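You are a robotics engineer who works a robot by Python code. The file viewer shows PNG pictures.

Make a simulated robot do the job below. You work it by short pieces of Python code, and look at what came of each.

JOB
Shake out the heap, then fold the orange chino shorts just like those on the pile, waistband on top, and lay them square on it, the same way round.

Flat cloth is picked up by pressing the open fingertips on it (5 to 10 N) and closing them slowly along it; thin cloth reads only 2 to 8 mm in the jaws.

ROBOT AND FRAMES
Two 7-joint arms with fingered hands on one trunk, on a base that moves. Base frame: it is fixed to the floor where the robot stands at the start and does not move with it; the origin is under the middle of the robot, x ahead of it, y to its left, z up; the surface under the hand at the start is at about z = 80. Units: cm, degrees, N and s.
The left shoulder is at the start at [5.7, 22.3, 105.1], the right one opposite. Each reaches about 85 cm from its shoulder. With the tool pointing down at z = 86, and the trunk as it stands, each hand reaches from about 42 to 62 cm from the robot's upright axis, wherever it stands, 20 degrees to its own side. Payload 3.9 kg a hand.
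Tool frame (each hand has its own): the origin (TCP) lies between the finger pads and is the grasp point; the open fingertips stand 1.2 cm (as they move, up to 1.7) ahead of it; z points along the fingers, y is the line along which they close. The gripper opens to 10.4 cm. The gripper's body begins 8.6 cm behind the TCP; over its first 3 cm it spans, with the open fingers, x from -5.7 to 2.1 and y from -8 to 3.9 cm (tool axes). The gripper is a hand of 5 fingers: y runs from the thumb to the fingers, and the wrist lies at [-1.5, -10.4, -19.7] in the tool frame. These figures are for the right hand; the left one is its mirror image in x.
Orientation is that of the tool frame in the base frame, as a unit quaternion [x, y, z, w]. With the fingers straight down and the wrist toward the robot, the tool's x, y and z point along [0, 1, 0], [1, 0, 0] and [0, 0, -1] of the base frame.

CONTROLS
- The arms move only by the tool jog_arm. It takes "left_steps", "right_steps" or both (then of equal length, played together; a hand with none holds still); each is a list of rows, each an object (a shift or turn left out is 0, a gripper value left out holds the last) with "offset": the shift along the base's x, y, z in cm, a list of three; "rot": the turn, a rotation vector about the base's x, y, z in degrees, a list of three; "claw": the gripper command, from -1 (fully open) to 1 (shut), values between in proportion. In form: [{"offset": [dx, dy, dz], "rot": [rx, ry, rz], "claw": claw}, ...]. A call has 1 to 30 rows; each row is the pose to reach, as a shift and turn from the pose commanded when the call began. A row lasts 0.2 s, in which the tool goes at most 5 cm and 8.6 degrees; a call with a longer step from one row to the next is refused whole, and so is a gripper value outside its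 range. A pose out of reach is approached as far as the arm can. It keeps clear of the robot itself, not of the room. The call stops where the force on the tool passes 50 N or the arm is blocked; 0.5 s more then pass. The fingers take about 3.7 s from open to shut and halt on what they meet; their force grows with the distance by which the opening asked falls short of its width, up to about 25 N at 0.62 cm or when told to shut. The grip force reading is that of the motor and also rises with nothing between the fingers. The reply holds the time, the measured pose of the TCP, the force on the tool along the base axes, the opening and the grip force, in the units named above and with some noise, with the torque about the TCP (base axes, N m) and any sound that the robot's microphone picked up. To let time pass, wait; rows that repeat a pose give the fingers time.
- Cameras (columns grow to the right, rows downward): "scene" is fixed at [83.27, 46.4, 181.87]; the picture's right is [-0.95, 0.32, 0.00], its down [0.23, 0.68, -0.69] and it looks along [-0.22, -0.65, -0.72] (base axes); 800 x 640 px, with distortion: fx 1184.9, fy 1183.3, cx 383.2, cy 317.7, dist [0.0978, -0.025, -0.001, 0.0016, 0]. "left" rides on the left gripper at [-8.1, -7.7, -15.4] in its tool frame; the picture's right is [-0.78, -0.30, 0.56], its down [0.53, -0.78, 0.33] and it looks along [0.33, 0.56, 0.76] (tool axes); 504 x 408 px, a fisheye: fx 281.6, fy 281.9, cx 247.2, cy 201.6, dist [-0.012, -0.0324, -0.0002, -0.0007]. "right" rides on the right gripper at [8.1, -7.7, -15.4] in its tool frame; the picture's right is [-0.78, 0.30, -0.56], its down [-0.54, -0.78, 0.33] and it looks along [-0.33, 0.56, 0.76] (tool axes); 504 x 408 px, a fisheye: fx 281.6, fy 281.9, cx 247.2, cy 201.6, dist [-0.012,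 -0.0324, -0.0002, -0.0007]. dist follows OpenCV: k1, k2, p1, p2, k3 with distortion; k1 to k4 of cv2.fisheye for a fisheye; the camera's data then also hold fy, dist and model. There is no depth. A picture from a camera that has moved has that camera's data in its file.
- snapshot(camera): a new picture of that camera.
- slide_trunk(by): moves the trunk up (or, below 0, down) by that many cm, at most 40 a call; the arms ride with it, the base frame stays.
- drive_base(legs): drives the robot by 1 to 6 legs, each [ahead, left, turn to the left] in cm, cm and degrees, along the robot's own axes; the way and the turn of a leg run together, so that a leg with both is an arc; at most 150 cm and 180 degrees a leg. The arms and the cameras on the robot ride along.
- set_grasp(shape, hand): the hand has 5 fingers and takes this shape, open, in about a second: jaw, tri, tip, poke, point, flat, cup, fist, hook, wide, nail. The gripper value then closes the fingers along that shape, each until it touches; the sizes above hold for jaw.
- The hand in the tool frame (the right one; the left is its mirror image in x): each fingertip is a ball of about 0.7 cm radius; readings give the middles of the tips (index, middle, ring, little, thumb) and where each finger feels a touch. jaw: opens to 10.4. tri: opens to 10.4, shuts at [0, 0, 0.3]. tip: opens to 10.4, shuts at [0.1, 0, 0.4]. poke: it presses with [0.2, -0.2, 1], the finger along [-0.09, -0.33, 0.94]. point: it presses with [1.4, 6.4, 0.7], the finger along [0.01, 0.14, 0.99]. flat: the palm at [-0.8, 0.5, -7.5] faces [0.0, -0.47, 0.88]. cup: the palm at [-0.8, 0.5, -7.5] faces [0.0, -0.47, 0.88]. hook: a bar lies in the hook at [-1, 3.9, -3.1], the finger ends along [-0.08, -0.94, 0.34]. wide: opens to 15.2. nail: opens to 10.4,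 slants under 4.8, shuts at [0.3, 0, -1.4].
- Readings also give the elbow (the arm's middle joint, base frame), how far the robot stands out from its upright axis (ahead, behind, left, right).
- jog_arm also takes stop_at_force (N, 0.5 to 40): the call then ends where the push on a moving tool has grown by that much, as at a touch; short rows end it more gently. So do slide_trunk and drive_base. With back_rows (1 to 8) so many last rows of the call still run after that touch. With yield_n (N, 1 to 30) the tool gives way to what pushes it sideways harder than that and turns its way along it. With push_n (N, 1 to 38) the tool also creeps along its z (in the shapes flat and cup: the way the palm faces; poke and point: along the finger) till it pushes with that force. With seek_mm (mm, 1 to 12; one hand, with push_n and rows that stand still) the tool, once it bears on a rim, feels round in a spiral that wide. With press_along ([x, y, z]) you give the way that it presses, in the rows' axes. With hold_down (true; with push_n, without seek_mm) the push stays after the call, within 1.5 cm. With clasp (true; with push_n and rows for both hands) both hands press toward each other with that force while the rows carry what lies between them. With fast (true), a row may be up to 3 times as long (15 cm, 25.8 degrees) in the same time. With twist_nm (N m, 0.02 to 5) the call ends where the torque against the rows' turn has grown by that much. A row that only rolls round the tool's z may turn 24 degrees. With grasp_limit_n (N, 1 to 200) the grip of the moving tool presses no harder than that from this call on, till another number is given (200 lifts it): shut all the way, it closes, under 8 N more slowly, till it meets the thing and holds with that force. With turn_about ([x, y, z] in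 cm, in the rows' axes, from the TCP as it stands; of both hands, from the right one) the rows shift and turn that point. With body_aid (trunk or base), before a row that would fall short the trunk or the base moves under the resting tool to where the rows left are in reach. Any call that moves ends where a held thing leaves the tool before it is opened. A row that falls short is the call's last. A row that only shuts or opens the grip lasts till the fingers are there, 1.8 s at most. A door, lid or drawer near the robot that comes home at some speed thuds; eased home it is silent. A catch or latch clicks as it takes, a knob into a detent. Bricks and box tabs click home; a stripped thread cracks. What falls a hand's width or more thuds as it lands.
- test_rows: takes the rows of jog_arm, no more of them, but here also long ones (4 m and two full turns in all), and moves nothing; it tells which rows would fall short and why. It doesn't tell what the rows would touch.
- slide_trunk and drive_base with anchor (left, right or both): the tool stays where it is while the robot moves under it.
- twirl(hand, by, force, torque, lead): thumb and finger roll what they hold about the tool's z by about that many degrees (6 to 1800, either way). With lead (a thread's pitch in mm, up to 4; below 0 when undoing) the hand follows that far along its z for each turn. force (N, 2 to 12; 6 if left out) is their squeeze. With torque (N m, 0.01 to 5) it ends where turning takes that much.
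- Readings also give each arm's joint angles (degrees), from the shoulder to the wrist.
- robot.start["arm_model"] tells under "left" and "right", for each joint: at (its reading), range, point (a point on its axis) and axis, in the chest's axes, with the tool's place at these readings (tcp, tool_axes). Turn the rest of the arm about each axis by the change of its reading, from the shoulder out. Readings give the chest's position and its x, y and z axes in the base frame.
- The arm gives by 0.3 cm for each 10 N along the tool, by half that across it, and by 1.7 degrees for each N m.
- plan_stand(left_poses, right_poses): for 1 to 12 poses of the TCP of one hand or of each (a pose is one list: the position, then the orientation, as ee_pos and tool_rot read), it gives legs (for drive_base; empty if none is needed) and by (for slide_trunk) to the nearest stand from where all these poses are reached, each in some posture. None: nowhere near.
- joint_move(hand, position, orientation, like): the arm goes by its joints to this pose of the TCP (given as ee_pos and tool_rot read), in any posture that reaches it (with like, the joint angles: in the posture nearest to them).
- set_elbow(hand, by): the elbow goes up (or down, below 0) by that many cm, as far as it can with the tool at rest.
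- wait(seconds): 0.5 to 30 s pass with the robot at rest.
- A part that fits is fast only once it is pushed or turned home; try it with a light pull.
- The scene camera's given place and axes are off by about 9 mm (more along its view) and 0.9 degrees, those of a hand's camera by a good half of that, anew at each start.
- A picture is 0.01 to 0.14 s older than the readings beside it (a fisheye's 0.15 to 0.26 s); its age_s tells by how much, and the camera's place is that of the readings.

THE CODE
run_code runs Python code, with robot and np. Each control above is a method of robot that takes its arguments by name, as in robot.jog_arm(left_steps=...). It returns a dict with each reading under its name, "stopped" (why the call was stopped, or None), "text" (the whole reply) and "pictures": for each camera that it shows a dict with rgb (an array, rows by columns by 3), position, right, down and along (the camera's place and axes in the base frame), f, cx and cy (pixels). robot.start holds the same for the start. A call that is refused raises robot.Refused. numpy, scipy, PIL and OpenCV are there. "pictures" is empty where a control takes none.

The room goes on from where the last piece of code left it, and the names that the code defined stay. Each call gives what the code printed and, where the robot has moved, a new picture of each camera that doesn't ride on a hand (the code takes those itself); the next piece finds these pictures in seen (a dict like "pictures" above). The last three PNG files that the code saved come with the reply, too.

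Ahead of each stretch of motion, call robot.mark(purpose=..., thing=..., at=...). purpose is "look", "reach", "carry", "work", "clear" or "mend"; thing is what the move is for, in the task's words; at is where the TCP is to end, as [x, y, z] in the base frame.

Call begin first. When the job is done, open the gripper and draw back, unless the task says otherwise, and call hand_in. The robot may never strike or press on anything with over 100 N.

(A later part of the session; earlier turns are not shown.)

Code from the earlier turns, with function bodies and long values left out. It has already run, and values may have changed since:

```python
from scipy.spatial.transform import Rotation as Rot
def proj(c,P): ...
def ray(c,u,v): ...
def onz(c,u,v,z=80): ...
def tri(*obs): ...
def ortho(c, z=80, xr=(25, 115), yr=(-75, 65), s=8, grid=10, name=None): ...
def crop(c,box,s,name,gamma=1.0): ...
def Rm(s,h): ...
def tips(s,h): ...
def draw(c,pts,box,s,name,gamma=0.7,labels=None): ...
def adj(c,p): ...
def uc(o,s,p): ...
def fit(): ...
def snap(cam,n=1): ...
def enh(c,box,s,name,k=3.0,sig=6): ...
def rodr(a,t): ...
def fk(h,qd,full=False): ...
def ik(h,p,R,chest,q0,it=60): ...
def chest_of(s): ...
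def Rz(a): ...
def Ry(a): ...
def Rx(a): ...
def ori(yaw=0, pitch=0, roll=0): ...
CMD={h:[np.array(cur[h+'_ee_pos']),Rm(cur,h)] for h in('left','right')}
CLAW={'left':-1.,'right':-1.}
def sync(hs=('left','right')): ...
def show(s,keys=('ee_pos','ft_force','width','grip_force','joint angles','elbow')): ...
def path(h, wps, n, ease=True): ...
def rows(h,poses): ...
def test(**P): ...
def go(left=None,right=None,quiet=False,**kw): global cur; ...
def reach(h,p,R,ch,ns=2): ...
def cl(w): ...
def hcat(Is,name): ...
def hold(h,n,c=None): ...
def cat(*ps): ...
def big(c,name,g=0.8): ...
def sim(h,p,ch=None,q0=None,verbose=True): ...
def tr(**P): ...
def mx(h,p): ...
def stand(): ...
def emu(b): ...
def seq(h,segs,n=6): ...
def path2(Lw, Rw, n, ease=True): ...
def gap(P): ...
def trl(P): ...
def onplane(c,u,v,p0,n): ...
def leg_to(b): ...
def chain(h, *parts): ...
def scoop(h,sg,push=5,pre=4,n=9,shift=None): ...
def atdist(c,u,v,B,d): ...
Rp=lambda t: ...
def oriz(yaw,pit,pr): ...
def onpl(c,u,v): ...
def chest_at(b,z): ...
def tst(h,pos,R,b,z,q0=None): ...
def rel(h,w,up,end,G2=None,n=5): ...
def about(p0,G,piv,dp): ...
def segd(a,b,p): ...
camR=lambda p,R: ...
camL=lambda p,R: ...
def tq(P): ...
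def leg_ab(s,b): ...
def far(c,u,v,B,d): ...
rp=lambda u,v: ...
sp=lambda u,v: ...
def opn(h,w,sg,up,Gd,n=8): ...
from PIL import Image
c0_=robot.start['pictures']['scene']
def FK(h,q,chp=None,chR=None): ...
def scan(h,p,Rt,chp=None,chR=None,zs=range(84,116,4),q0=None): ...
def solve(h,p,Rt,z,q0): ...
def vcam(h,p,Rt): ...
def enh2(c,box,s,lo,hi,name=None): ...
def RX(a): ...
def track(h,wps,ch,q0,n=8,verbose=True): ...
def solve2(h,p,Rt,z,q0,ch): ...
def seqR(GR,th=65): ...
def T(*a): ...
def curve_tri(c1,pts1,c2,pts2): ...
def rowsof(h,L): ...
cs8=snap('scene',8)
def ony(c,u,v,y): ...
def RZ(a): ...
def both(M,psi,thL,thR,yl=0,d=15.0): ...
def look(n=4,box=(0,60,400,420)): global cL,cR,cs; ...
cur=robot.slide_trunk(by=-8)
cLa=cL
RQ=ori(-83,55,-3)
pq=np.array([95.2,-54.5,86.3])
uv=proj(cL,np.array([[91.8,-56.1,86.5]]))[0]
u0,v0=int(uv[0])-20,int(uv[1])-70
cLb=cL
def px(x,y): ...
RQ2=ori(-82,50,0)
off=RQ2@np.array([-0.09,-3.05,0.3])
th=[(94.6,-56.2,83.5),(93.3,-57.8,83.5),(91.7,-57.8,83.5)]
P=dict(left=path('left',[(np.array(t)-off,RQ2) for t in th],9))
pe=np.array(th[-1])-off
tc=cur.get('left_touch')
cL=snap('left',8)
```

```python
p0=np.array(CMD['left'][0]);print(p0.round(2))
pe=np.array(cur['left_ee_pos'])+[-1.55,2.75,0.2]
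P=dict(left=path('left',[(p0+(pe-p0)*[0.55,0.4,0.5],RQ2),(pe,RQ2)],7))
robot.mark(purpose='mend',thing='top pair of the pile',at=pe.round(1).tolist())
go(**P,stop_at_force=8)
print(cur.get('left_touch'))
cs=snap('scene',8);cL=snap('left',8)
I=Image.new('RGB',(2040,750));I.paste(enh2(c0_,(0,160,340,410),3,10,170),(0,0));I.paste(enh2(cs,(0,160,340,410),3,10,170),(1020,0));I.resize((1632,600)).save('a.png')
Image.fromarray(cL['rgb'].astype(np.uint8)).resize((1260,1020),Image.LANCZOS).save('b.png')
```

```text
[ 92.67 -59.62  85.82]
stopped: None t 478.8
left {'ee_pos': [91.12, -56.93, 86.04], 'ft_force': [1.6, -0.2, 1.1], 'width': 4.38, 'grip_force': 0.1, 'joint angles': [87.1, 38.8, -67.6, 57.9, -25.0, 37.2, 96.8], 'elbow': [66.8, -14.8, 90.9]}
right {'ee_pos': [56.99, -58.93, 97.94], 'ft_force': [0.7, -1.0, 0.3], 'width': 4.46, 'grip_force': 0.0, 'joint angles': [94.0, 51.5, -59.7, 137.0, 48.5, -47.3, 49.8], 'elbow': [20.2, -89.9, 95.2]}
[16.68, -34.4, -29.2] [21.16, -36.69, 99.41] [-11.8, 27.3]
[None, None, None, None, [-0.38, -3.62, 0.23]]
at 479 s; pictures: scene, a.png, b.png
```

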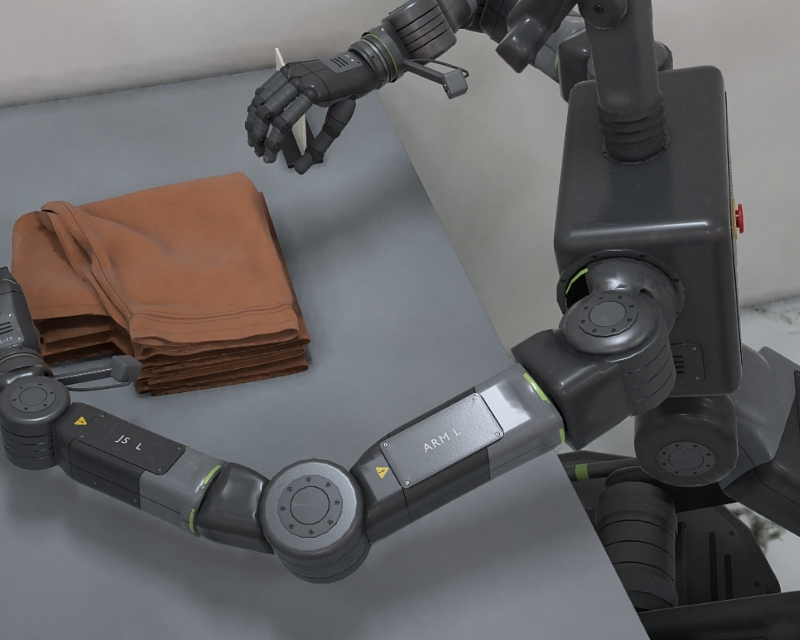

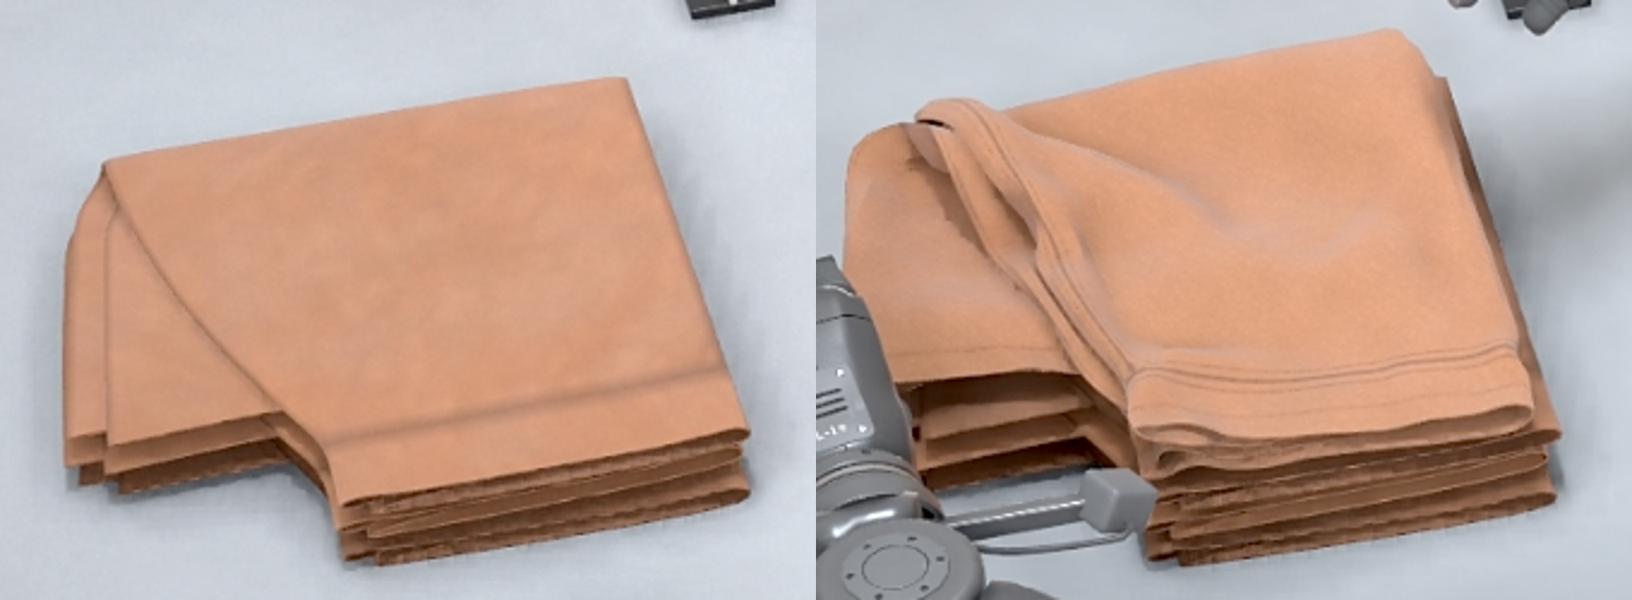

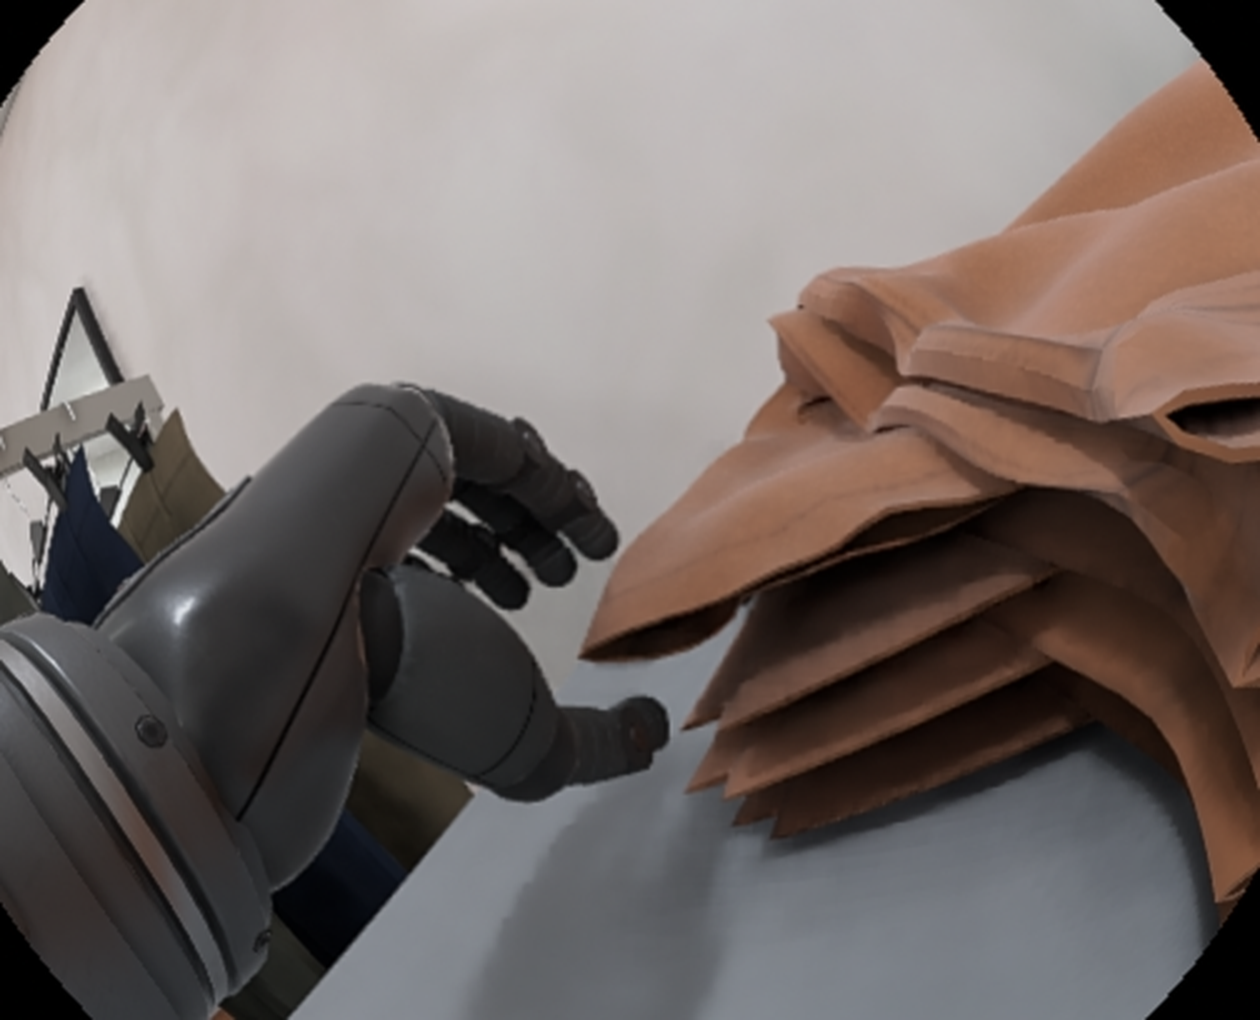

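```python
f_=np.array([0.12,-0.99,0]);RV=Rot.from_rotvec(f_/np.linalg.norm(f_)*np.radians(18)).as_matrix()@ori(-83,55,-3)
pv=np.array([94.2,-52.5,86.1])
print('cam',(pv+RV@[-8.1,-7.7,-15.4]).round(1),'wrist',(pv+RV@[1.5,-10.4,-19.7]).round(1),'thumb',(pv+RV@[0,-3.1,.3]).round(1))
P=dict(left=path('left',[((93.2,-56.3,86.1),RQ2),(pv,RV)],8));print(tq(P));sim('left',P['left'])
```

```text
cam [ 84.4 -36.2  86.5] wrist [ 93.1 -30.5  89.5] thumb [ 94.8 -50.9  83.5]
OK
   left [ 84.  37. -59.  46. -24.  52.  74.] err 0.0 elbow [ 67. -15.  90.] wrist [ 93. -30.  89.]
at 479 s; pictures: scene
```

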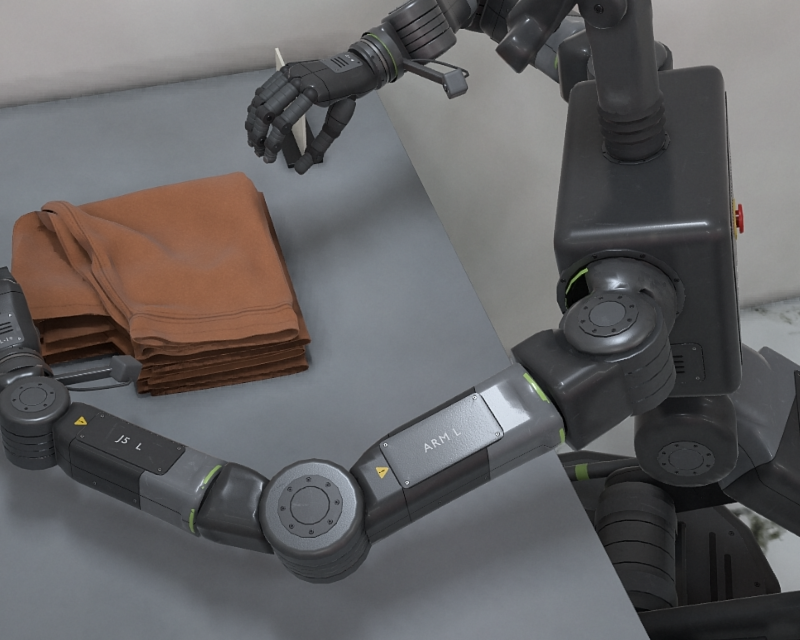

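```python
robot.mark(purpose='clear',thing='top pair of the pile',at=pv.tolist())
go(**P)
cL=snap('left',20)
Image.fromarray(cL['rgb'].astype(np.uint8)).resize((1260,1020),Image.LANCZOS).save('a.png')
uv=proj(cL,np.array([[90.8,-54.7,86.3]]))[0];u0,v0=int(uv[0])-15,int(uv[1])-75;print(u0,v0)
enh2(cL,(u0,v0,u0+140,v0+120),10,0,150,'b.png')
```

```text
stopped: None t 481.7
left {'ee_pos': [94.18, -52.55, 86.05], 'ft_force': [-0.5, 0.2, 0.0], 'width': 4.55, 'grip_force': 0.1, 'joint angles': [84.4, 37.7, -59.1, 46.7, -23.6, 52.3, 74.7], 'elbow': [66.6, -15.2, 89.8]}
right {'ee_pos': [57.0, -58.93, 97.93], 'ft_force': [0.6, -0.9, 0.0], 'width': 4.46, 'grip_force': 0.2, 'joint angles': [94.0, 51.5, -59.7, 136.9, 48.5, -47.2, 49.8], 'elbow': [20.2, -89.9, 95.2]}
[16.68, -34.4, -29.2] [21.15, -36.68, 99.4] [-11.8, 27.3]
260 132
at 482 s; pictures: scene, a.png, b.png
```

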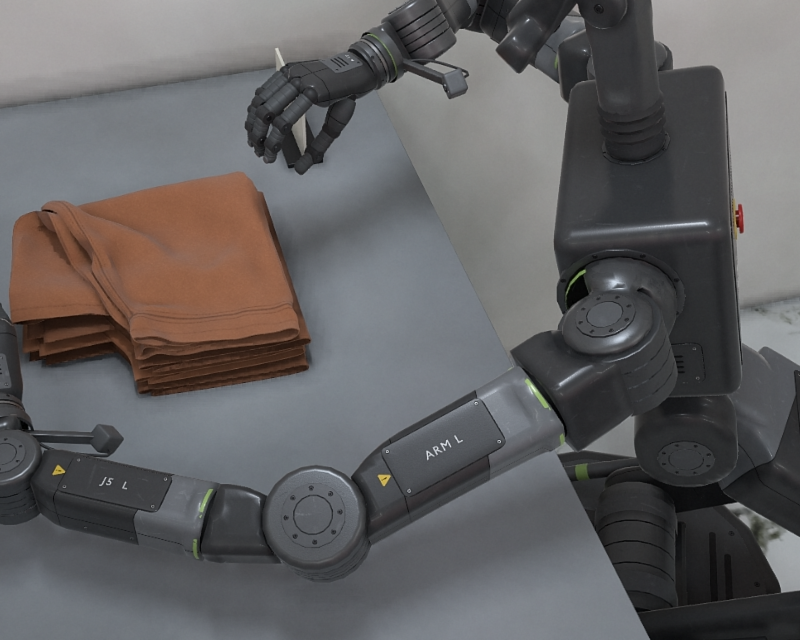

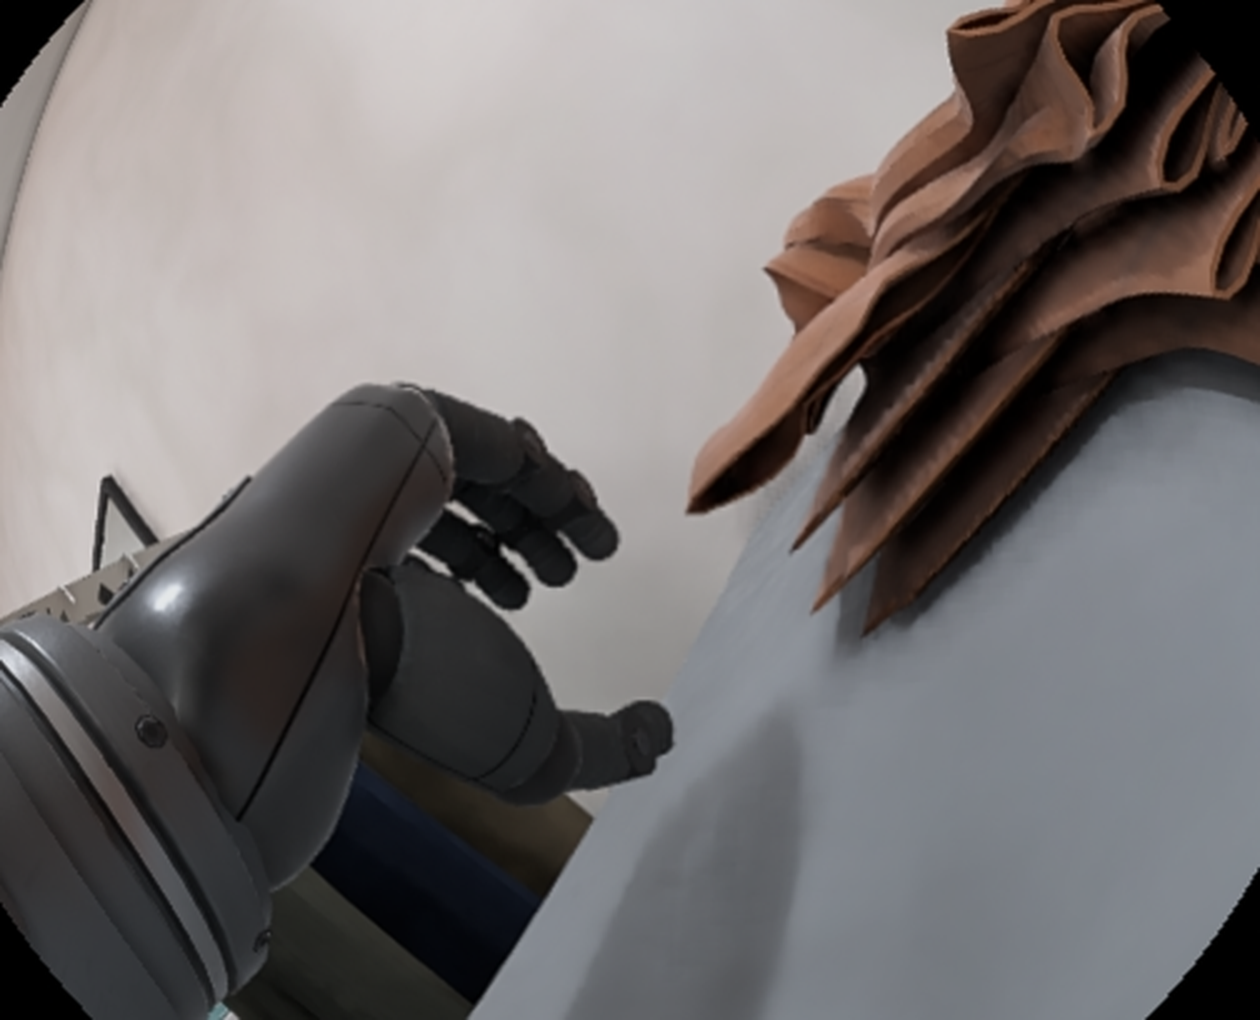

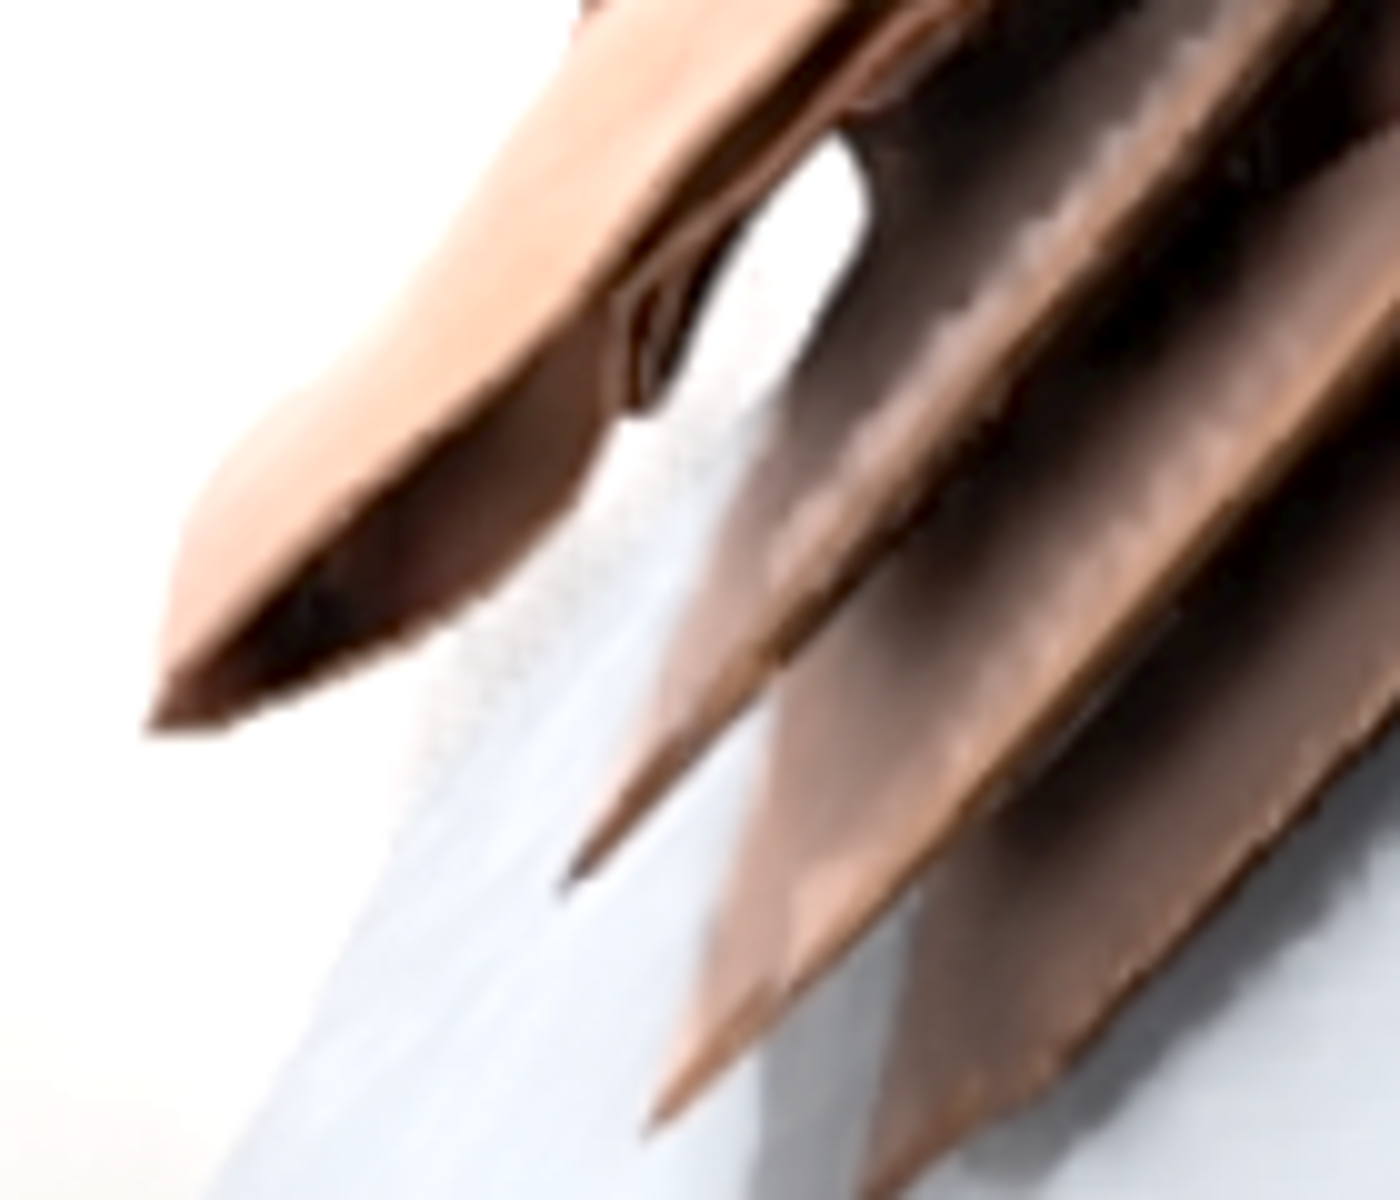

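```python
cs=snap('scene',16);cR=snap('right',16)
print('B corner ray',[ony(cL,260+64-.5,132+41-.5,yy).round(1) for yy in(-56,-58,-60,-63)])
# earlier view, moved with the top pair
Rz7=RZ(7.3);cc=np.array([68,-70,0.]);cm=dict(cLb);cm['position']=Rz7@(np.array(cLb['position'])-cc)+cc
for k_ in('right','down','along'): cm[k_]=Rz7@np.array(cLb[k_])
print('pair corner chk',T((cm,265+405/8,147+795/8),(cL,260+56,132+89.5)))
print('A corner',T((cL,260+14.5,132+73),(cs,11,322)))
print('B corner',T((cm,265+615/8,147+432/8),(cL,260+64,132+41)))
print('pucker tip',T((cL,765/2.5,268/2.5),(cs,45,210)))
enh2(cs,(0,160,340,410),4,10,180,'a.png')
Image.fromarray(cR['rgb'].astype(np.uint8)).crop((30,170,330,408)).resize((1200,952),Image.LANCZOS).save('b.png')
```

```text
B corner ray [array([ 86.9, -56. ,  85.2]), array([ 87.2, -58. ,  85.1]), array([ 87.5, -60. ,  85. ]), array([ 87.9, -63. ,  84.8])]
pair corner chk (array([ 89.3, -53.5,  83.7]), [0.05, 0.05])
A corner (array([ 90.6, -54.3,  86.5]), [0.0, 0.0])
B corner (array([ 86.9, -56.9,  85.1]), [0.16, 0.16])
pucker tip (array([ 84.1, -67.2,  90.7]), [0.11, 0.11])
at 482 s; pictures: a.png, b.png
```

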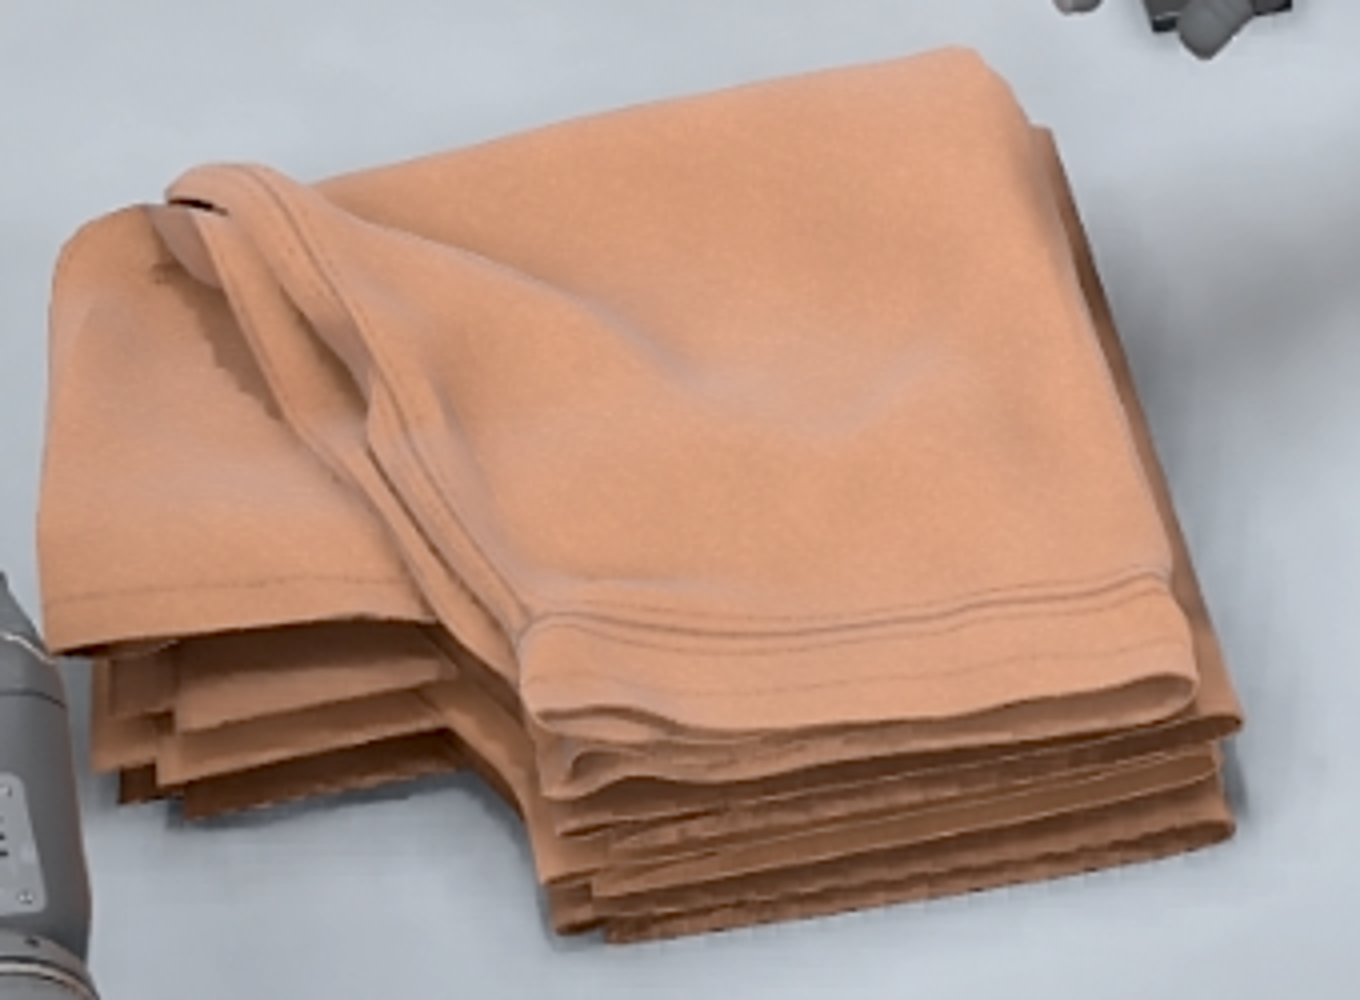

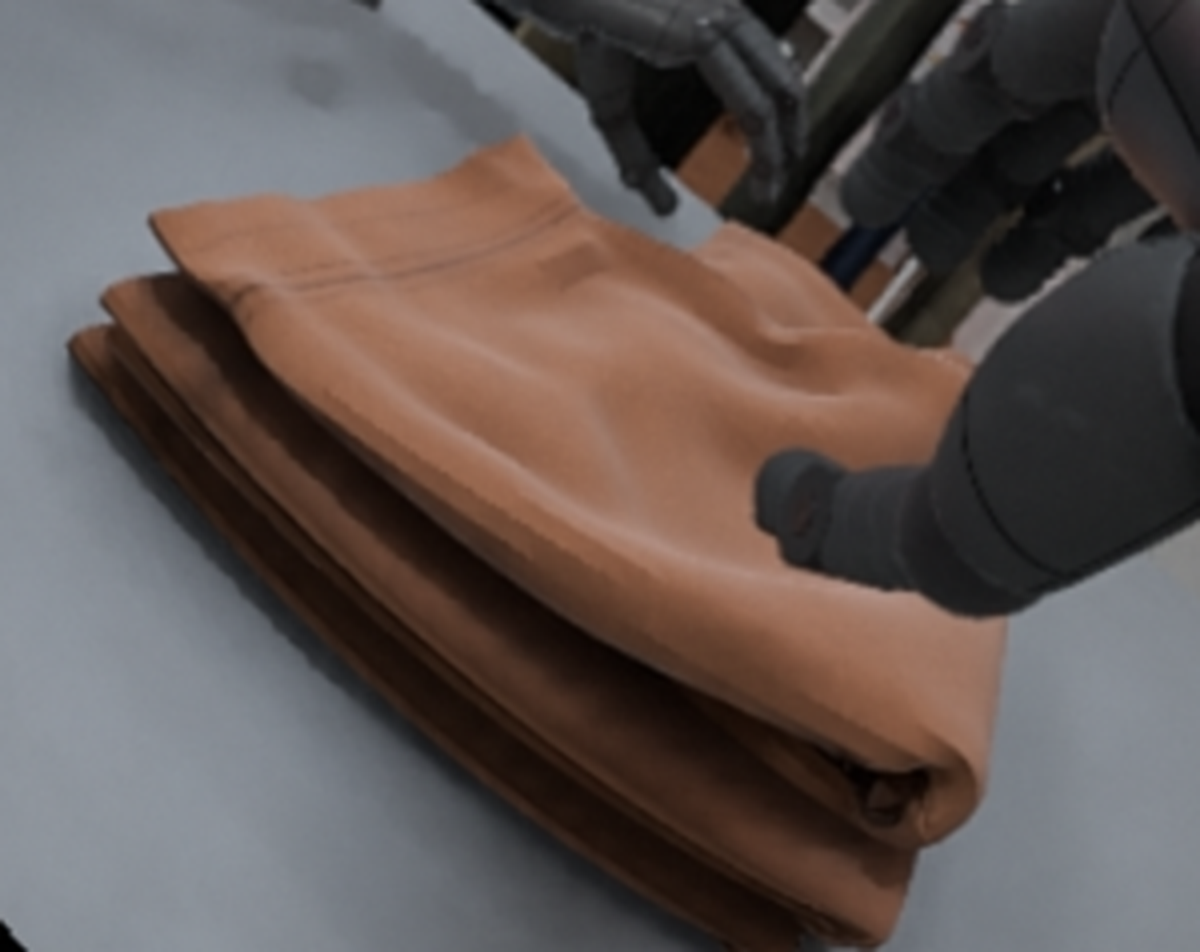

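```python
RF=ori(-80,28,0)
pa=np.array([83.5,-57,93.0])
P=dict(left=path('left',[((93,-52,90),ori(-82,48,0)),(pa,RF)],9));print(tq(P));sim('left',P['left'])
CH=(np.array(cur['chest position']),np.array(cur['chest axes']).T)
track('left',[((93,-52,90),ori(-82,48,0)),(pa,RF),((83,-61,86),RF),((84,-61,80.8),RF),((84,-58,95),RF)],CH,cur['left_joint angles']);
```

```text
OK
   left [ 120.   44. -101.   80.  -51.   31.  148.] err 0.0 elbow [ 67. -12. 104.] wrist [ 82. -39. 106.]
  left [ 93. -52.  90.] [ 92.  44. -69.  57. -27.  43. 102.] err 0.0 el [ 67. -12.  93.] wr [ 91. -30.  95.] min el y,z -15 90
  left [ 84. -57.  93.] [ 121.   44. -102.   80.  -50.   30.  147.] err 0.0 el [ 67. -12. 105.] wr [ 82. -39. 106.] min el y,z -12 94
  left [ 83. -61.  86.] [ 113.   38. -103.   78.  -51.   22.  145.] err 0.0 el [ 68. -16. 102.] wr [ 81. -43.  99.] min el y,z -16 102
  left [ 84. -61.  81.] [105.  37. -99.  74. -50.  21. 138.] err 0.0 el [ 68. -16.  98.] wr [ 82. -43.  93.] min el y,z -16 98
  left [ 84. -58.  95.] [ 122.   41. -101.   76.  -49.   33.  148.] err 0.0 el [ 67. -13. 105.] wr [ 82. -40. 108.] min el y,z -16 99
at 482 s; pictures: scene
```

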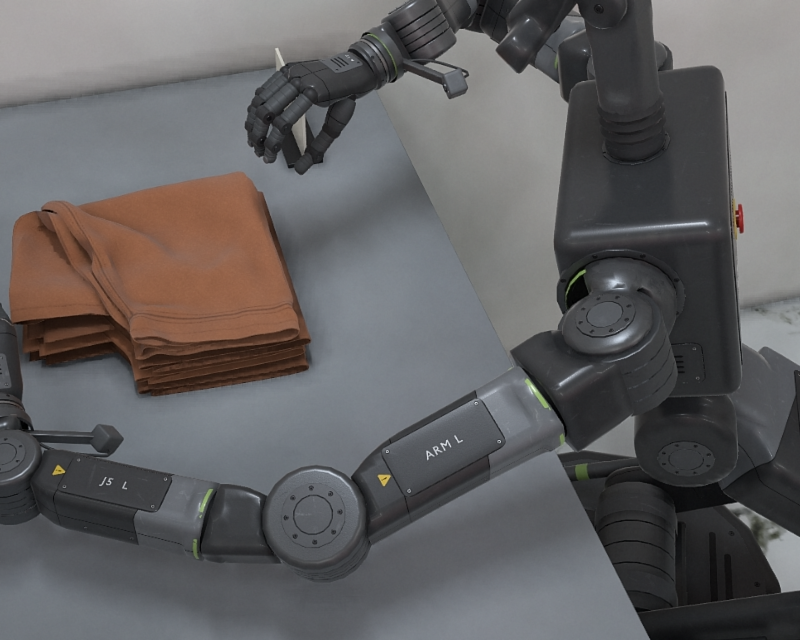

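```python
robot.mark(purpose='reach',thing='far fold corner of the orange chino shorts',at=pa.tolist())
go(**P,quiet=True)
cur=robot.set_grasp(shape='flat',hand='left');sync();show(cur)
print(cur['left_fingertips']);print(tips(cur,'left').round(1),CLAW)
cL=snap('left',12)
Image.fromarray(cL['rgb'].astype(np.uint8)).resize((1260,1020),Image.LANCZOS).save('a.png')
```

```text
stopped: None t 485.1
left {'ee_pos': [83.5, -57.08, 92.97], 'ft_force': [-0.5, -0.2, 0.1], 'width': 9.6, 'grip_force': 0.1, 'joint angles': [119.7, 44.1, -100.1, 79.9, -51.1, 30.9, 147.9], 'elbow': [66.7, -12.1, 104.4]}
right {'ee_pos': [56.99, -58.95, 97.94], 'ft_force': [0.6, -0.8, 0.0], 'width': 4.46, 'grip_force': 0.0, 'joint angles': [94.0, 51.5, -59.7, 136.9, 48.5, -47.2, 49.8], 'elbow': [20.2, -89.9, 95.2]}
[16.68, -34.4, -29.2] [21.12, -36.69, 99.4] [-11.8, 27.3]
[[-1.04, 9.11, -1.88], [1.02, 10.0, -1.22], [3.17, 9.12, -1.62], [5.47, 7.06, -3.06], [-4.61, 5.34, -4.59]]
[[ 83.7 -64.3  98.9]
 [ 85.9 -65.   98.7]
 [ 87.9 -63.7  98.7]
 [ 89.7 -60.9  99. ]
 [ 79.4 -60.4  99.5]] {'left': 0.1346153846153847, 'right': 0.1346153846153847}
at 485 s; pictures: scene, a.png
```

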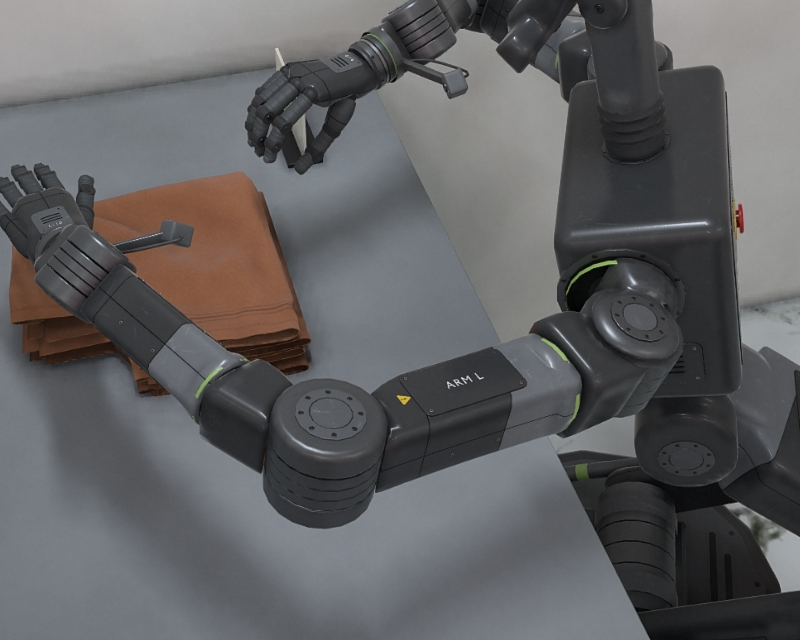

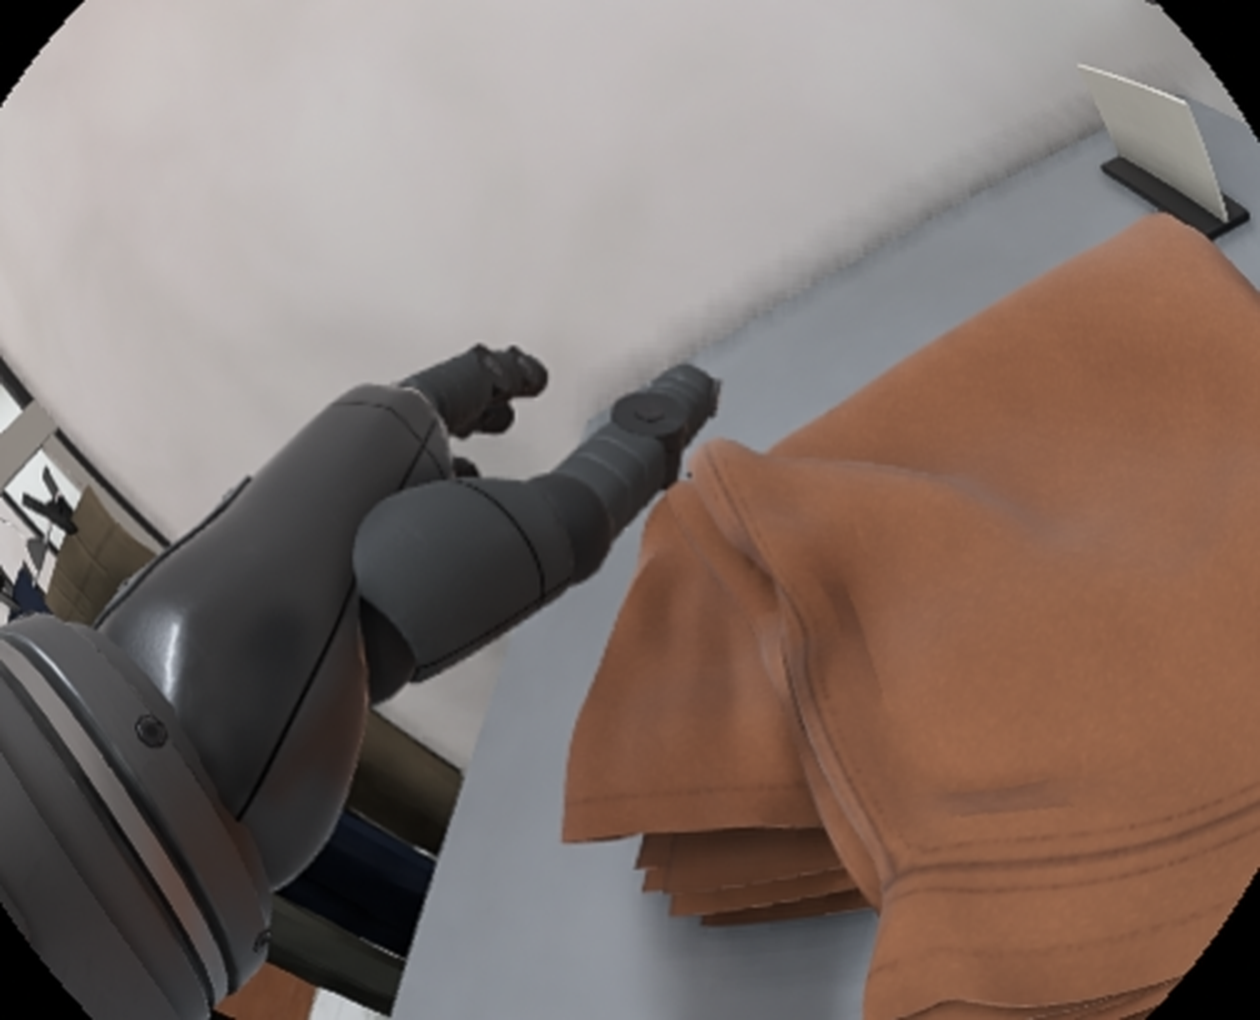

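```python
print('pucker top',T((cL,718/2.5,440/2.5),(cs,215/4,160+165/4)))
CLAW['left']=-1.0
P=dict(left=path('left',[((81.0,-63.0,89.5),RF,-1.0),((81.0,-64,87.2),RF,-1.0),((81.9,-64.2,84.5),RF,-1.0),((82.3,-64.2,83.2),RF,-1.0)],10))
print(tq(P));sim('left',P['left'])
robot.mark(purpose='work',thing='far fold corner of the orange chino shorts',at=[82.3,-64.2,81.3])
go(**P,quiet=True);print(cur['left_ft_force'],cur.get('left_touch'))
go(left=path('left',[((82.3,-64.2,80.7),RF,-1.0)],6,ease=False),stop_at_force=4)
print(cur.get('left_touch'),cur['left_torque'])
cL=snap('left',6);cR=snap('right',6)
Image.fromarray(cL['rgb'].astype(np.uint8)).resize((1008,816),Image.LANCZOS).save('a.png')
Image.fromarray(cR['rgb'].astype(np.uint8)).crop((30,130,330,408)).resize((900,834),Image.LANCZOS).save('b.png')
```

```text
pucker top (array([ 82.9, -71.4,  88.6]), [0.28, 0.28])
OK
   left [ 109.   33. -102.   74.  -55.   20.  147.] err 0.0 elbow [ 68. -18. 100.] wrist [ 81. -46.  96.]
[-0.3, 0.1, -0.2] None
stopped: None t 490.1
left {'ee_pos': [82.34, -64.21, 80.72], 'ft_force': [-0.3, -0.2, 0.8], 'width': 9.6, 'grip_force': 0.0, 'joint angles': [105.9, 33.6, -100.7, 73.8, -53.4, 18.5, 143.6], 'elbow': [67.9, -18.4, 98.4]}
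right {'ee_pos': [56.97, -58.98, 97.93], 'ft_force': [0.5, -0.8, 0.2], 'width': 4.46, 'grip_force': 0.1, 'joint angles': [94.0, 51.5, -59.7, 136.9, 48.5, -47.2, 49.8], 'elbow': [20.2, -89.9, 95.2]}
[16.68, -34.4, -29.2] [21.11, -36.72, 99.4] [-11.8, 27.3]
None [-0.04, -0.02, 0.04]
at 491 s; pictures: scene, a.png, b.png
```

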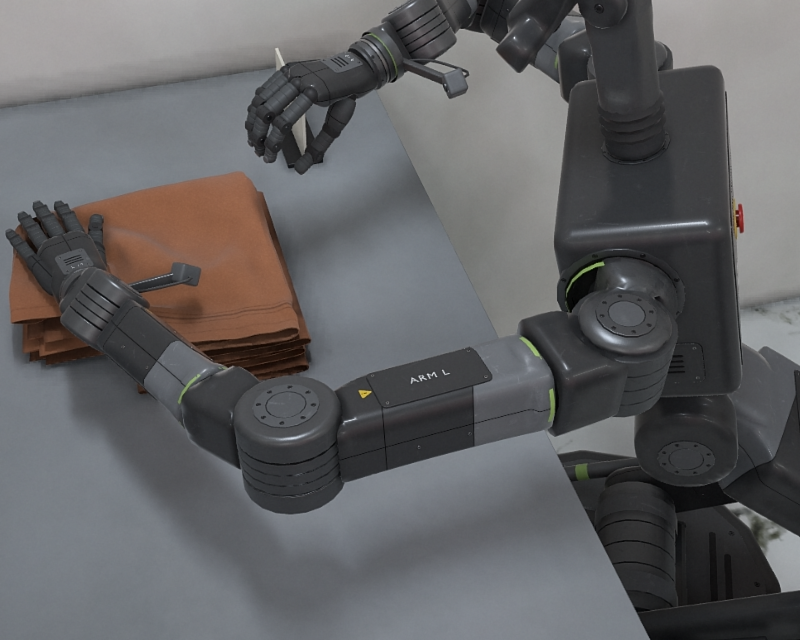

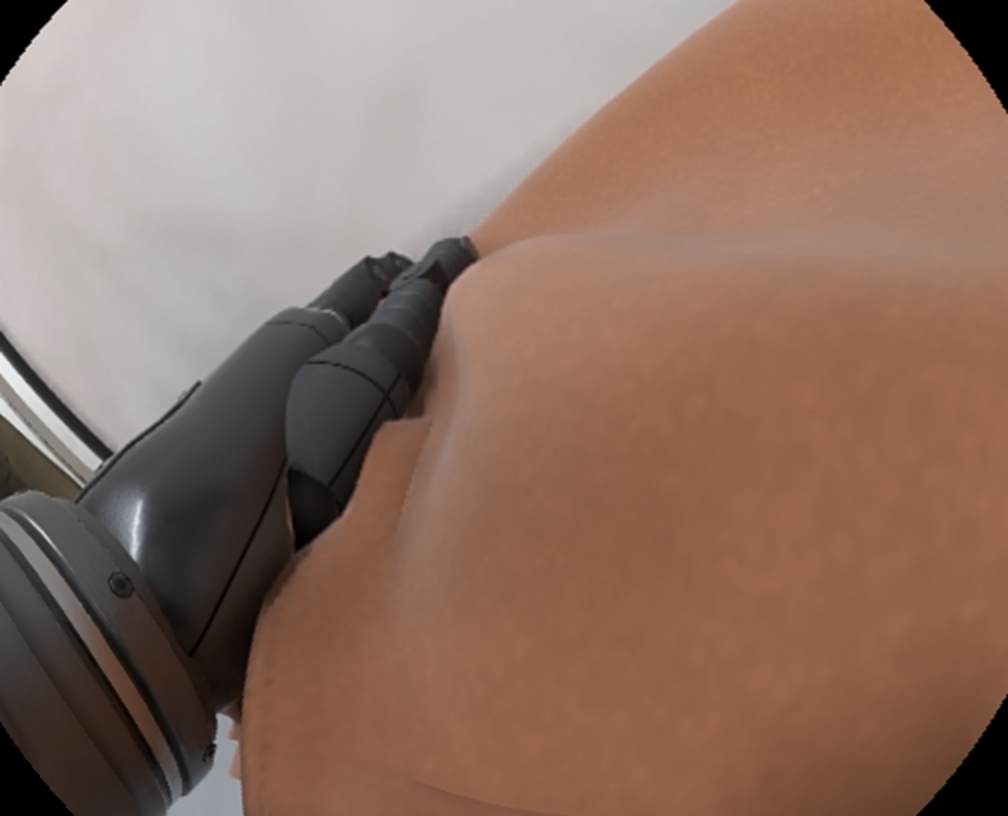

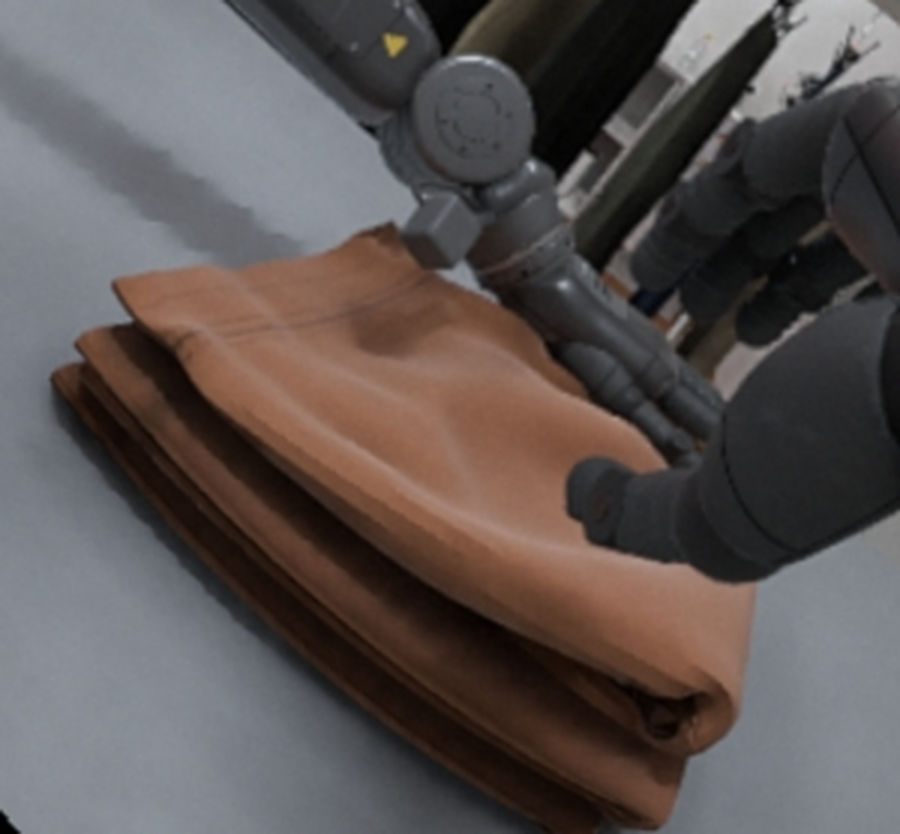

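```python
go(left=path('left',[((82.3,-64.2,79.8),RF,-1.0)],4,ease=False),stop_at_force=3.5,quiet=True)
print(cur['stopped'],cur['left_ee_pos'],cur['left_ft_force'],cur.get('left_touch'))
P=dict(left=path('left',[((82.3,-64.0,86),RF,-1.0),((83,-57,93),RF,-1.0)],10));print(tq(P))
robot.mark(purpose='clear',thing='orange chino shorts',at=[83,-57,93])
go(**P)
cL=snap('left',12);cs=snap('scene',8);cR=snap('right',8)
Image.fromarray(cL['rgb'].astype(np.uint8)).resize((1260,1020),Image.LANCZOS).save('a.png')
Image.fromarray(cR['rgb'].astype(np.uint8)).crop((30,130,330,408)).resize((900,834),Image.LANCZOS).save('b.png')
```

```text
stopped in row 4 (left hand): the force on the tool changed by as much as was asked; the commanded pose now lies on the row's line, as far along as the tool got [82.38, -64.24, 80.11] [-0.2, 0.0, 2.7] None
OK
stopped: None t 494.9
left {'ee_pos': [83.0, -56.9, 92.92], 'ft_force': [-0.3, -0.1, -0.3], 'width': 9.6, 'grip_force': 0.1, 'joint angles': [121.3, 44.6, -102.4, 81.8, -51.1, 29.3, 149.4], 'elbow': [66.5, -11.7, 104.9]}
right {'ee_pos': [56.99, -58.95, 97.93], 'ft_force': [0.4, -0.7, 0.2], 'width': 4.46, 'grip_force': 0.0, 'joint angles': [94.0, 51.5, -59.7, 136.9, 48.5, -47.2, 49.8], 'elbow': [20.2, -89.9, 95.2]}
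[16.68, -34.4, -29.2] [21.12, -36.69, 99.4] [-11.8, 27.3]
at 495 s; pictures: scene, a.png, b.png
```

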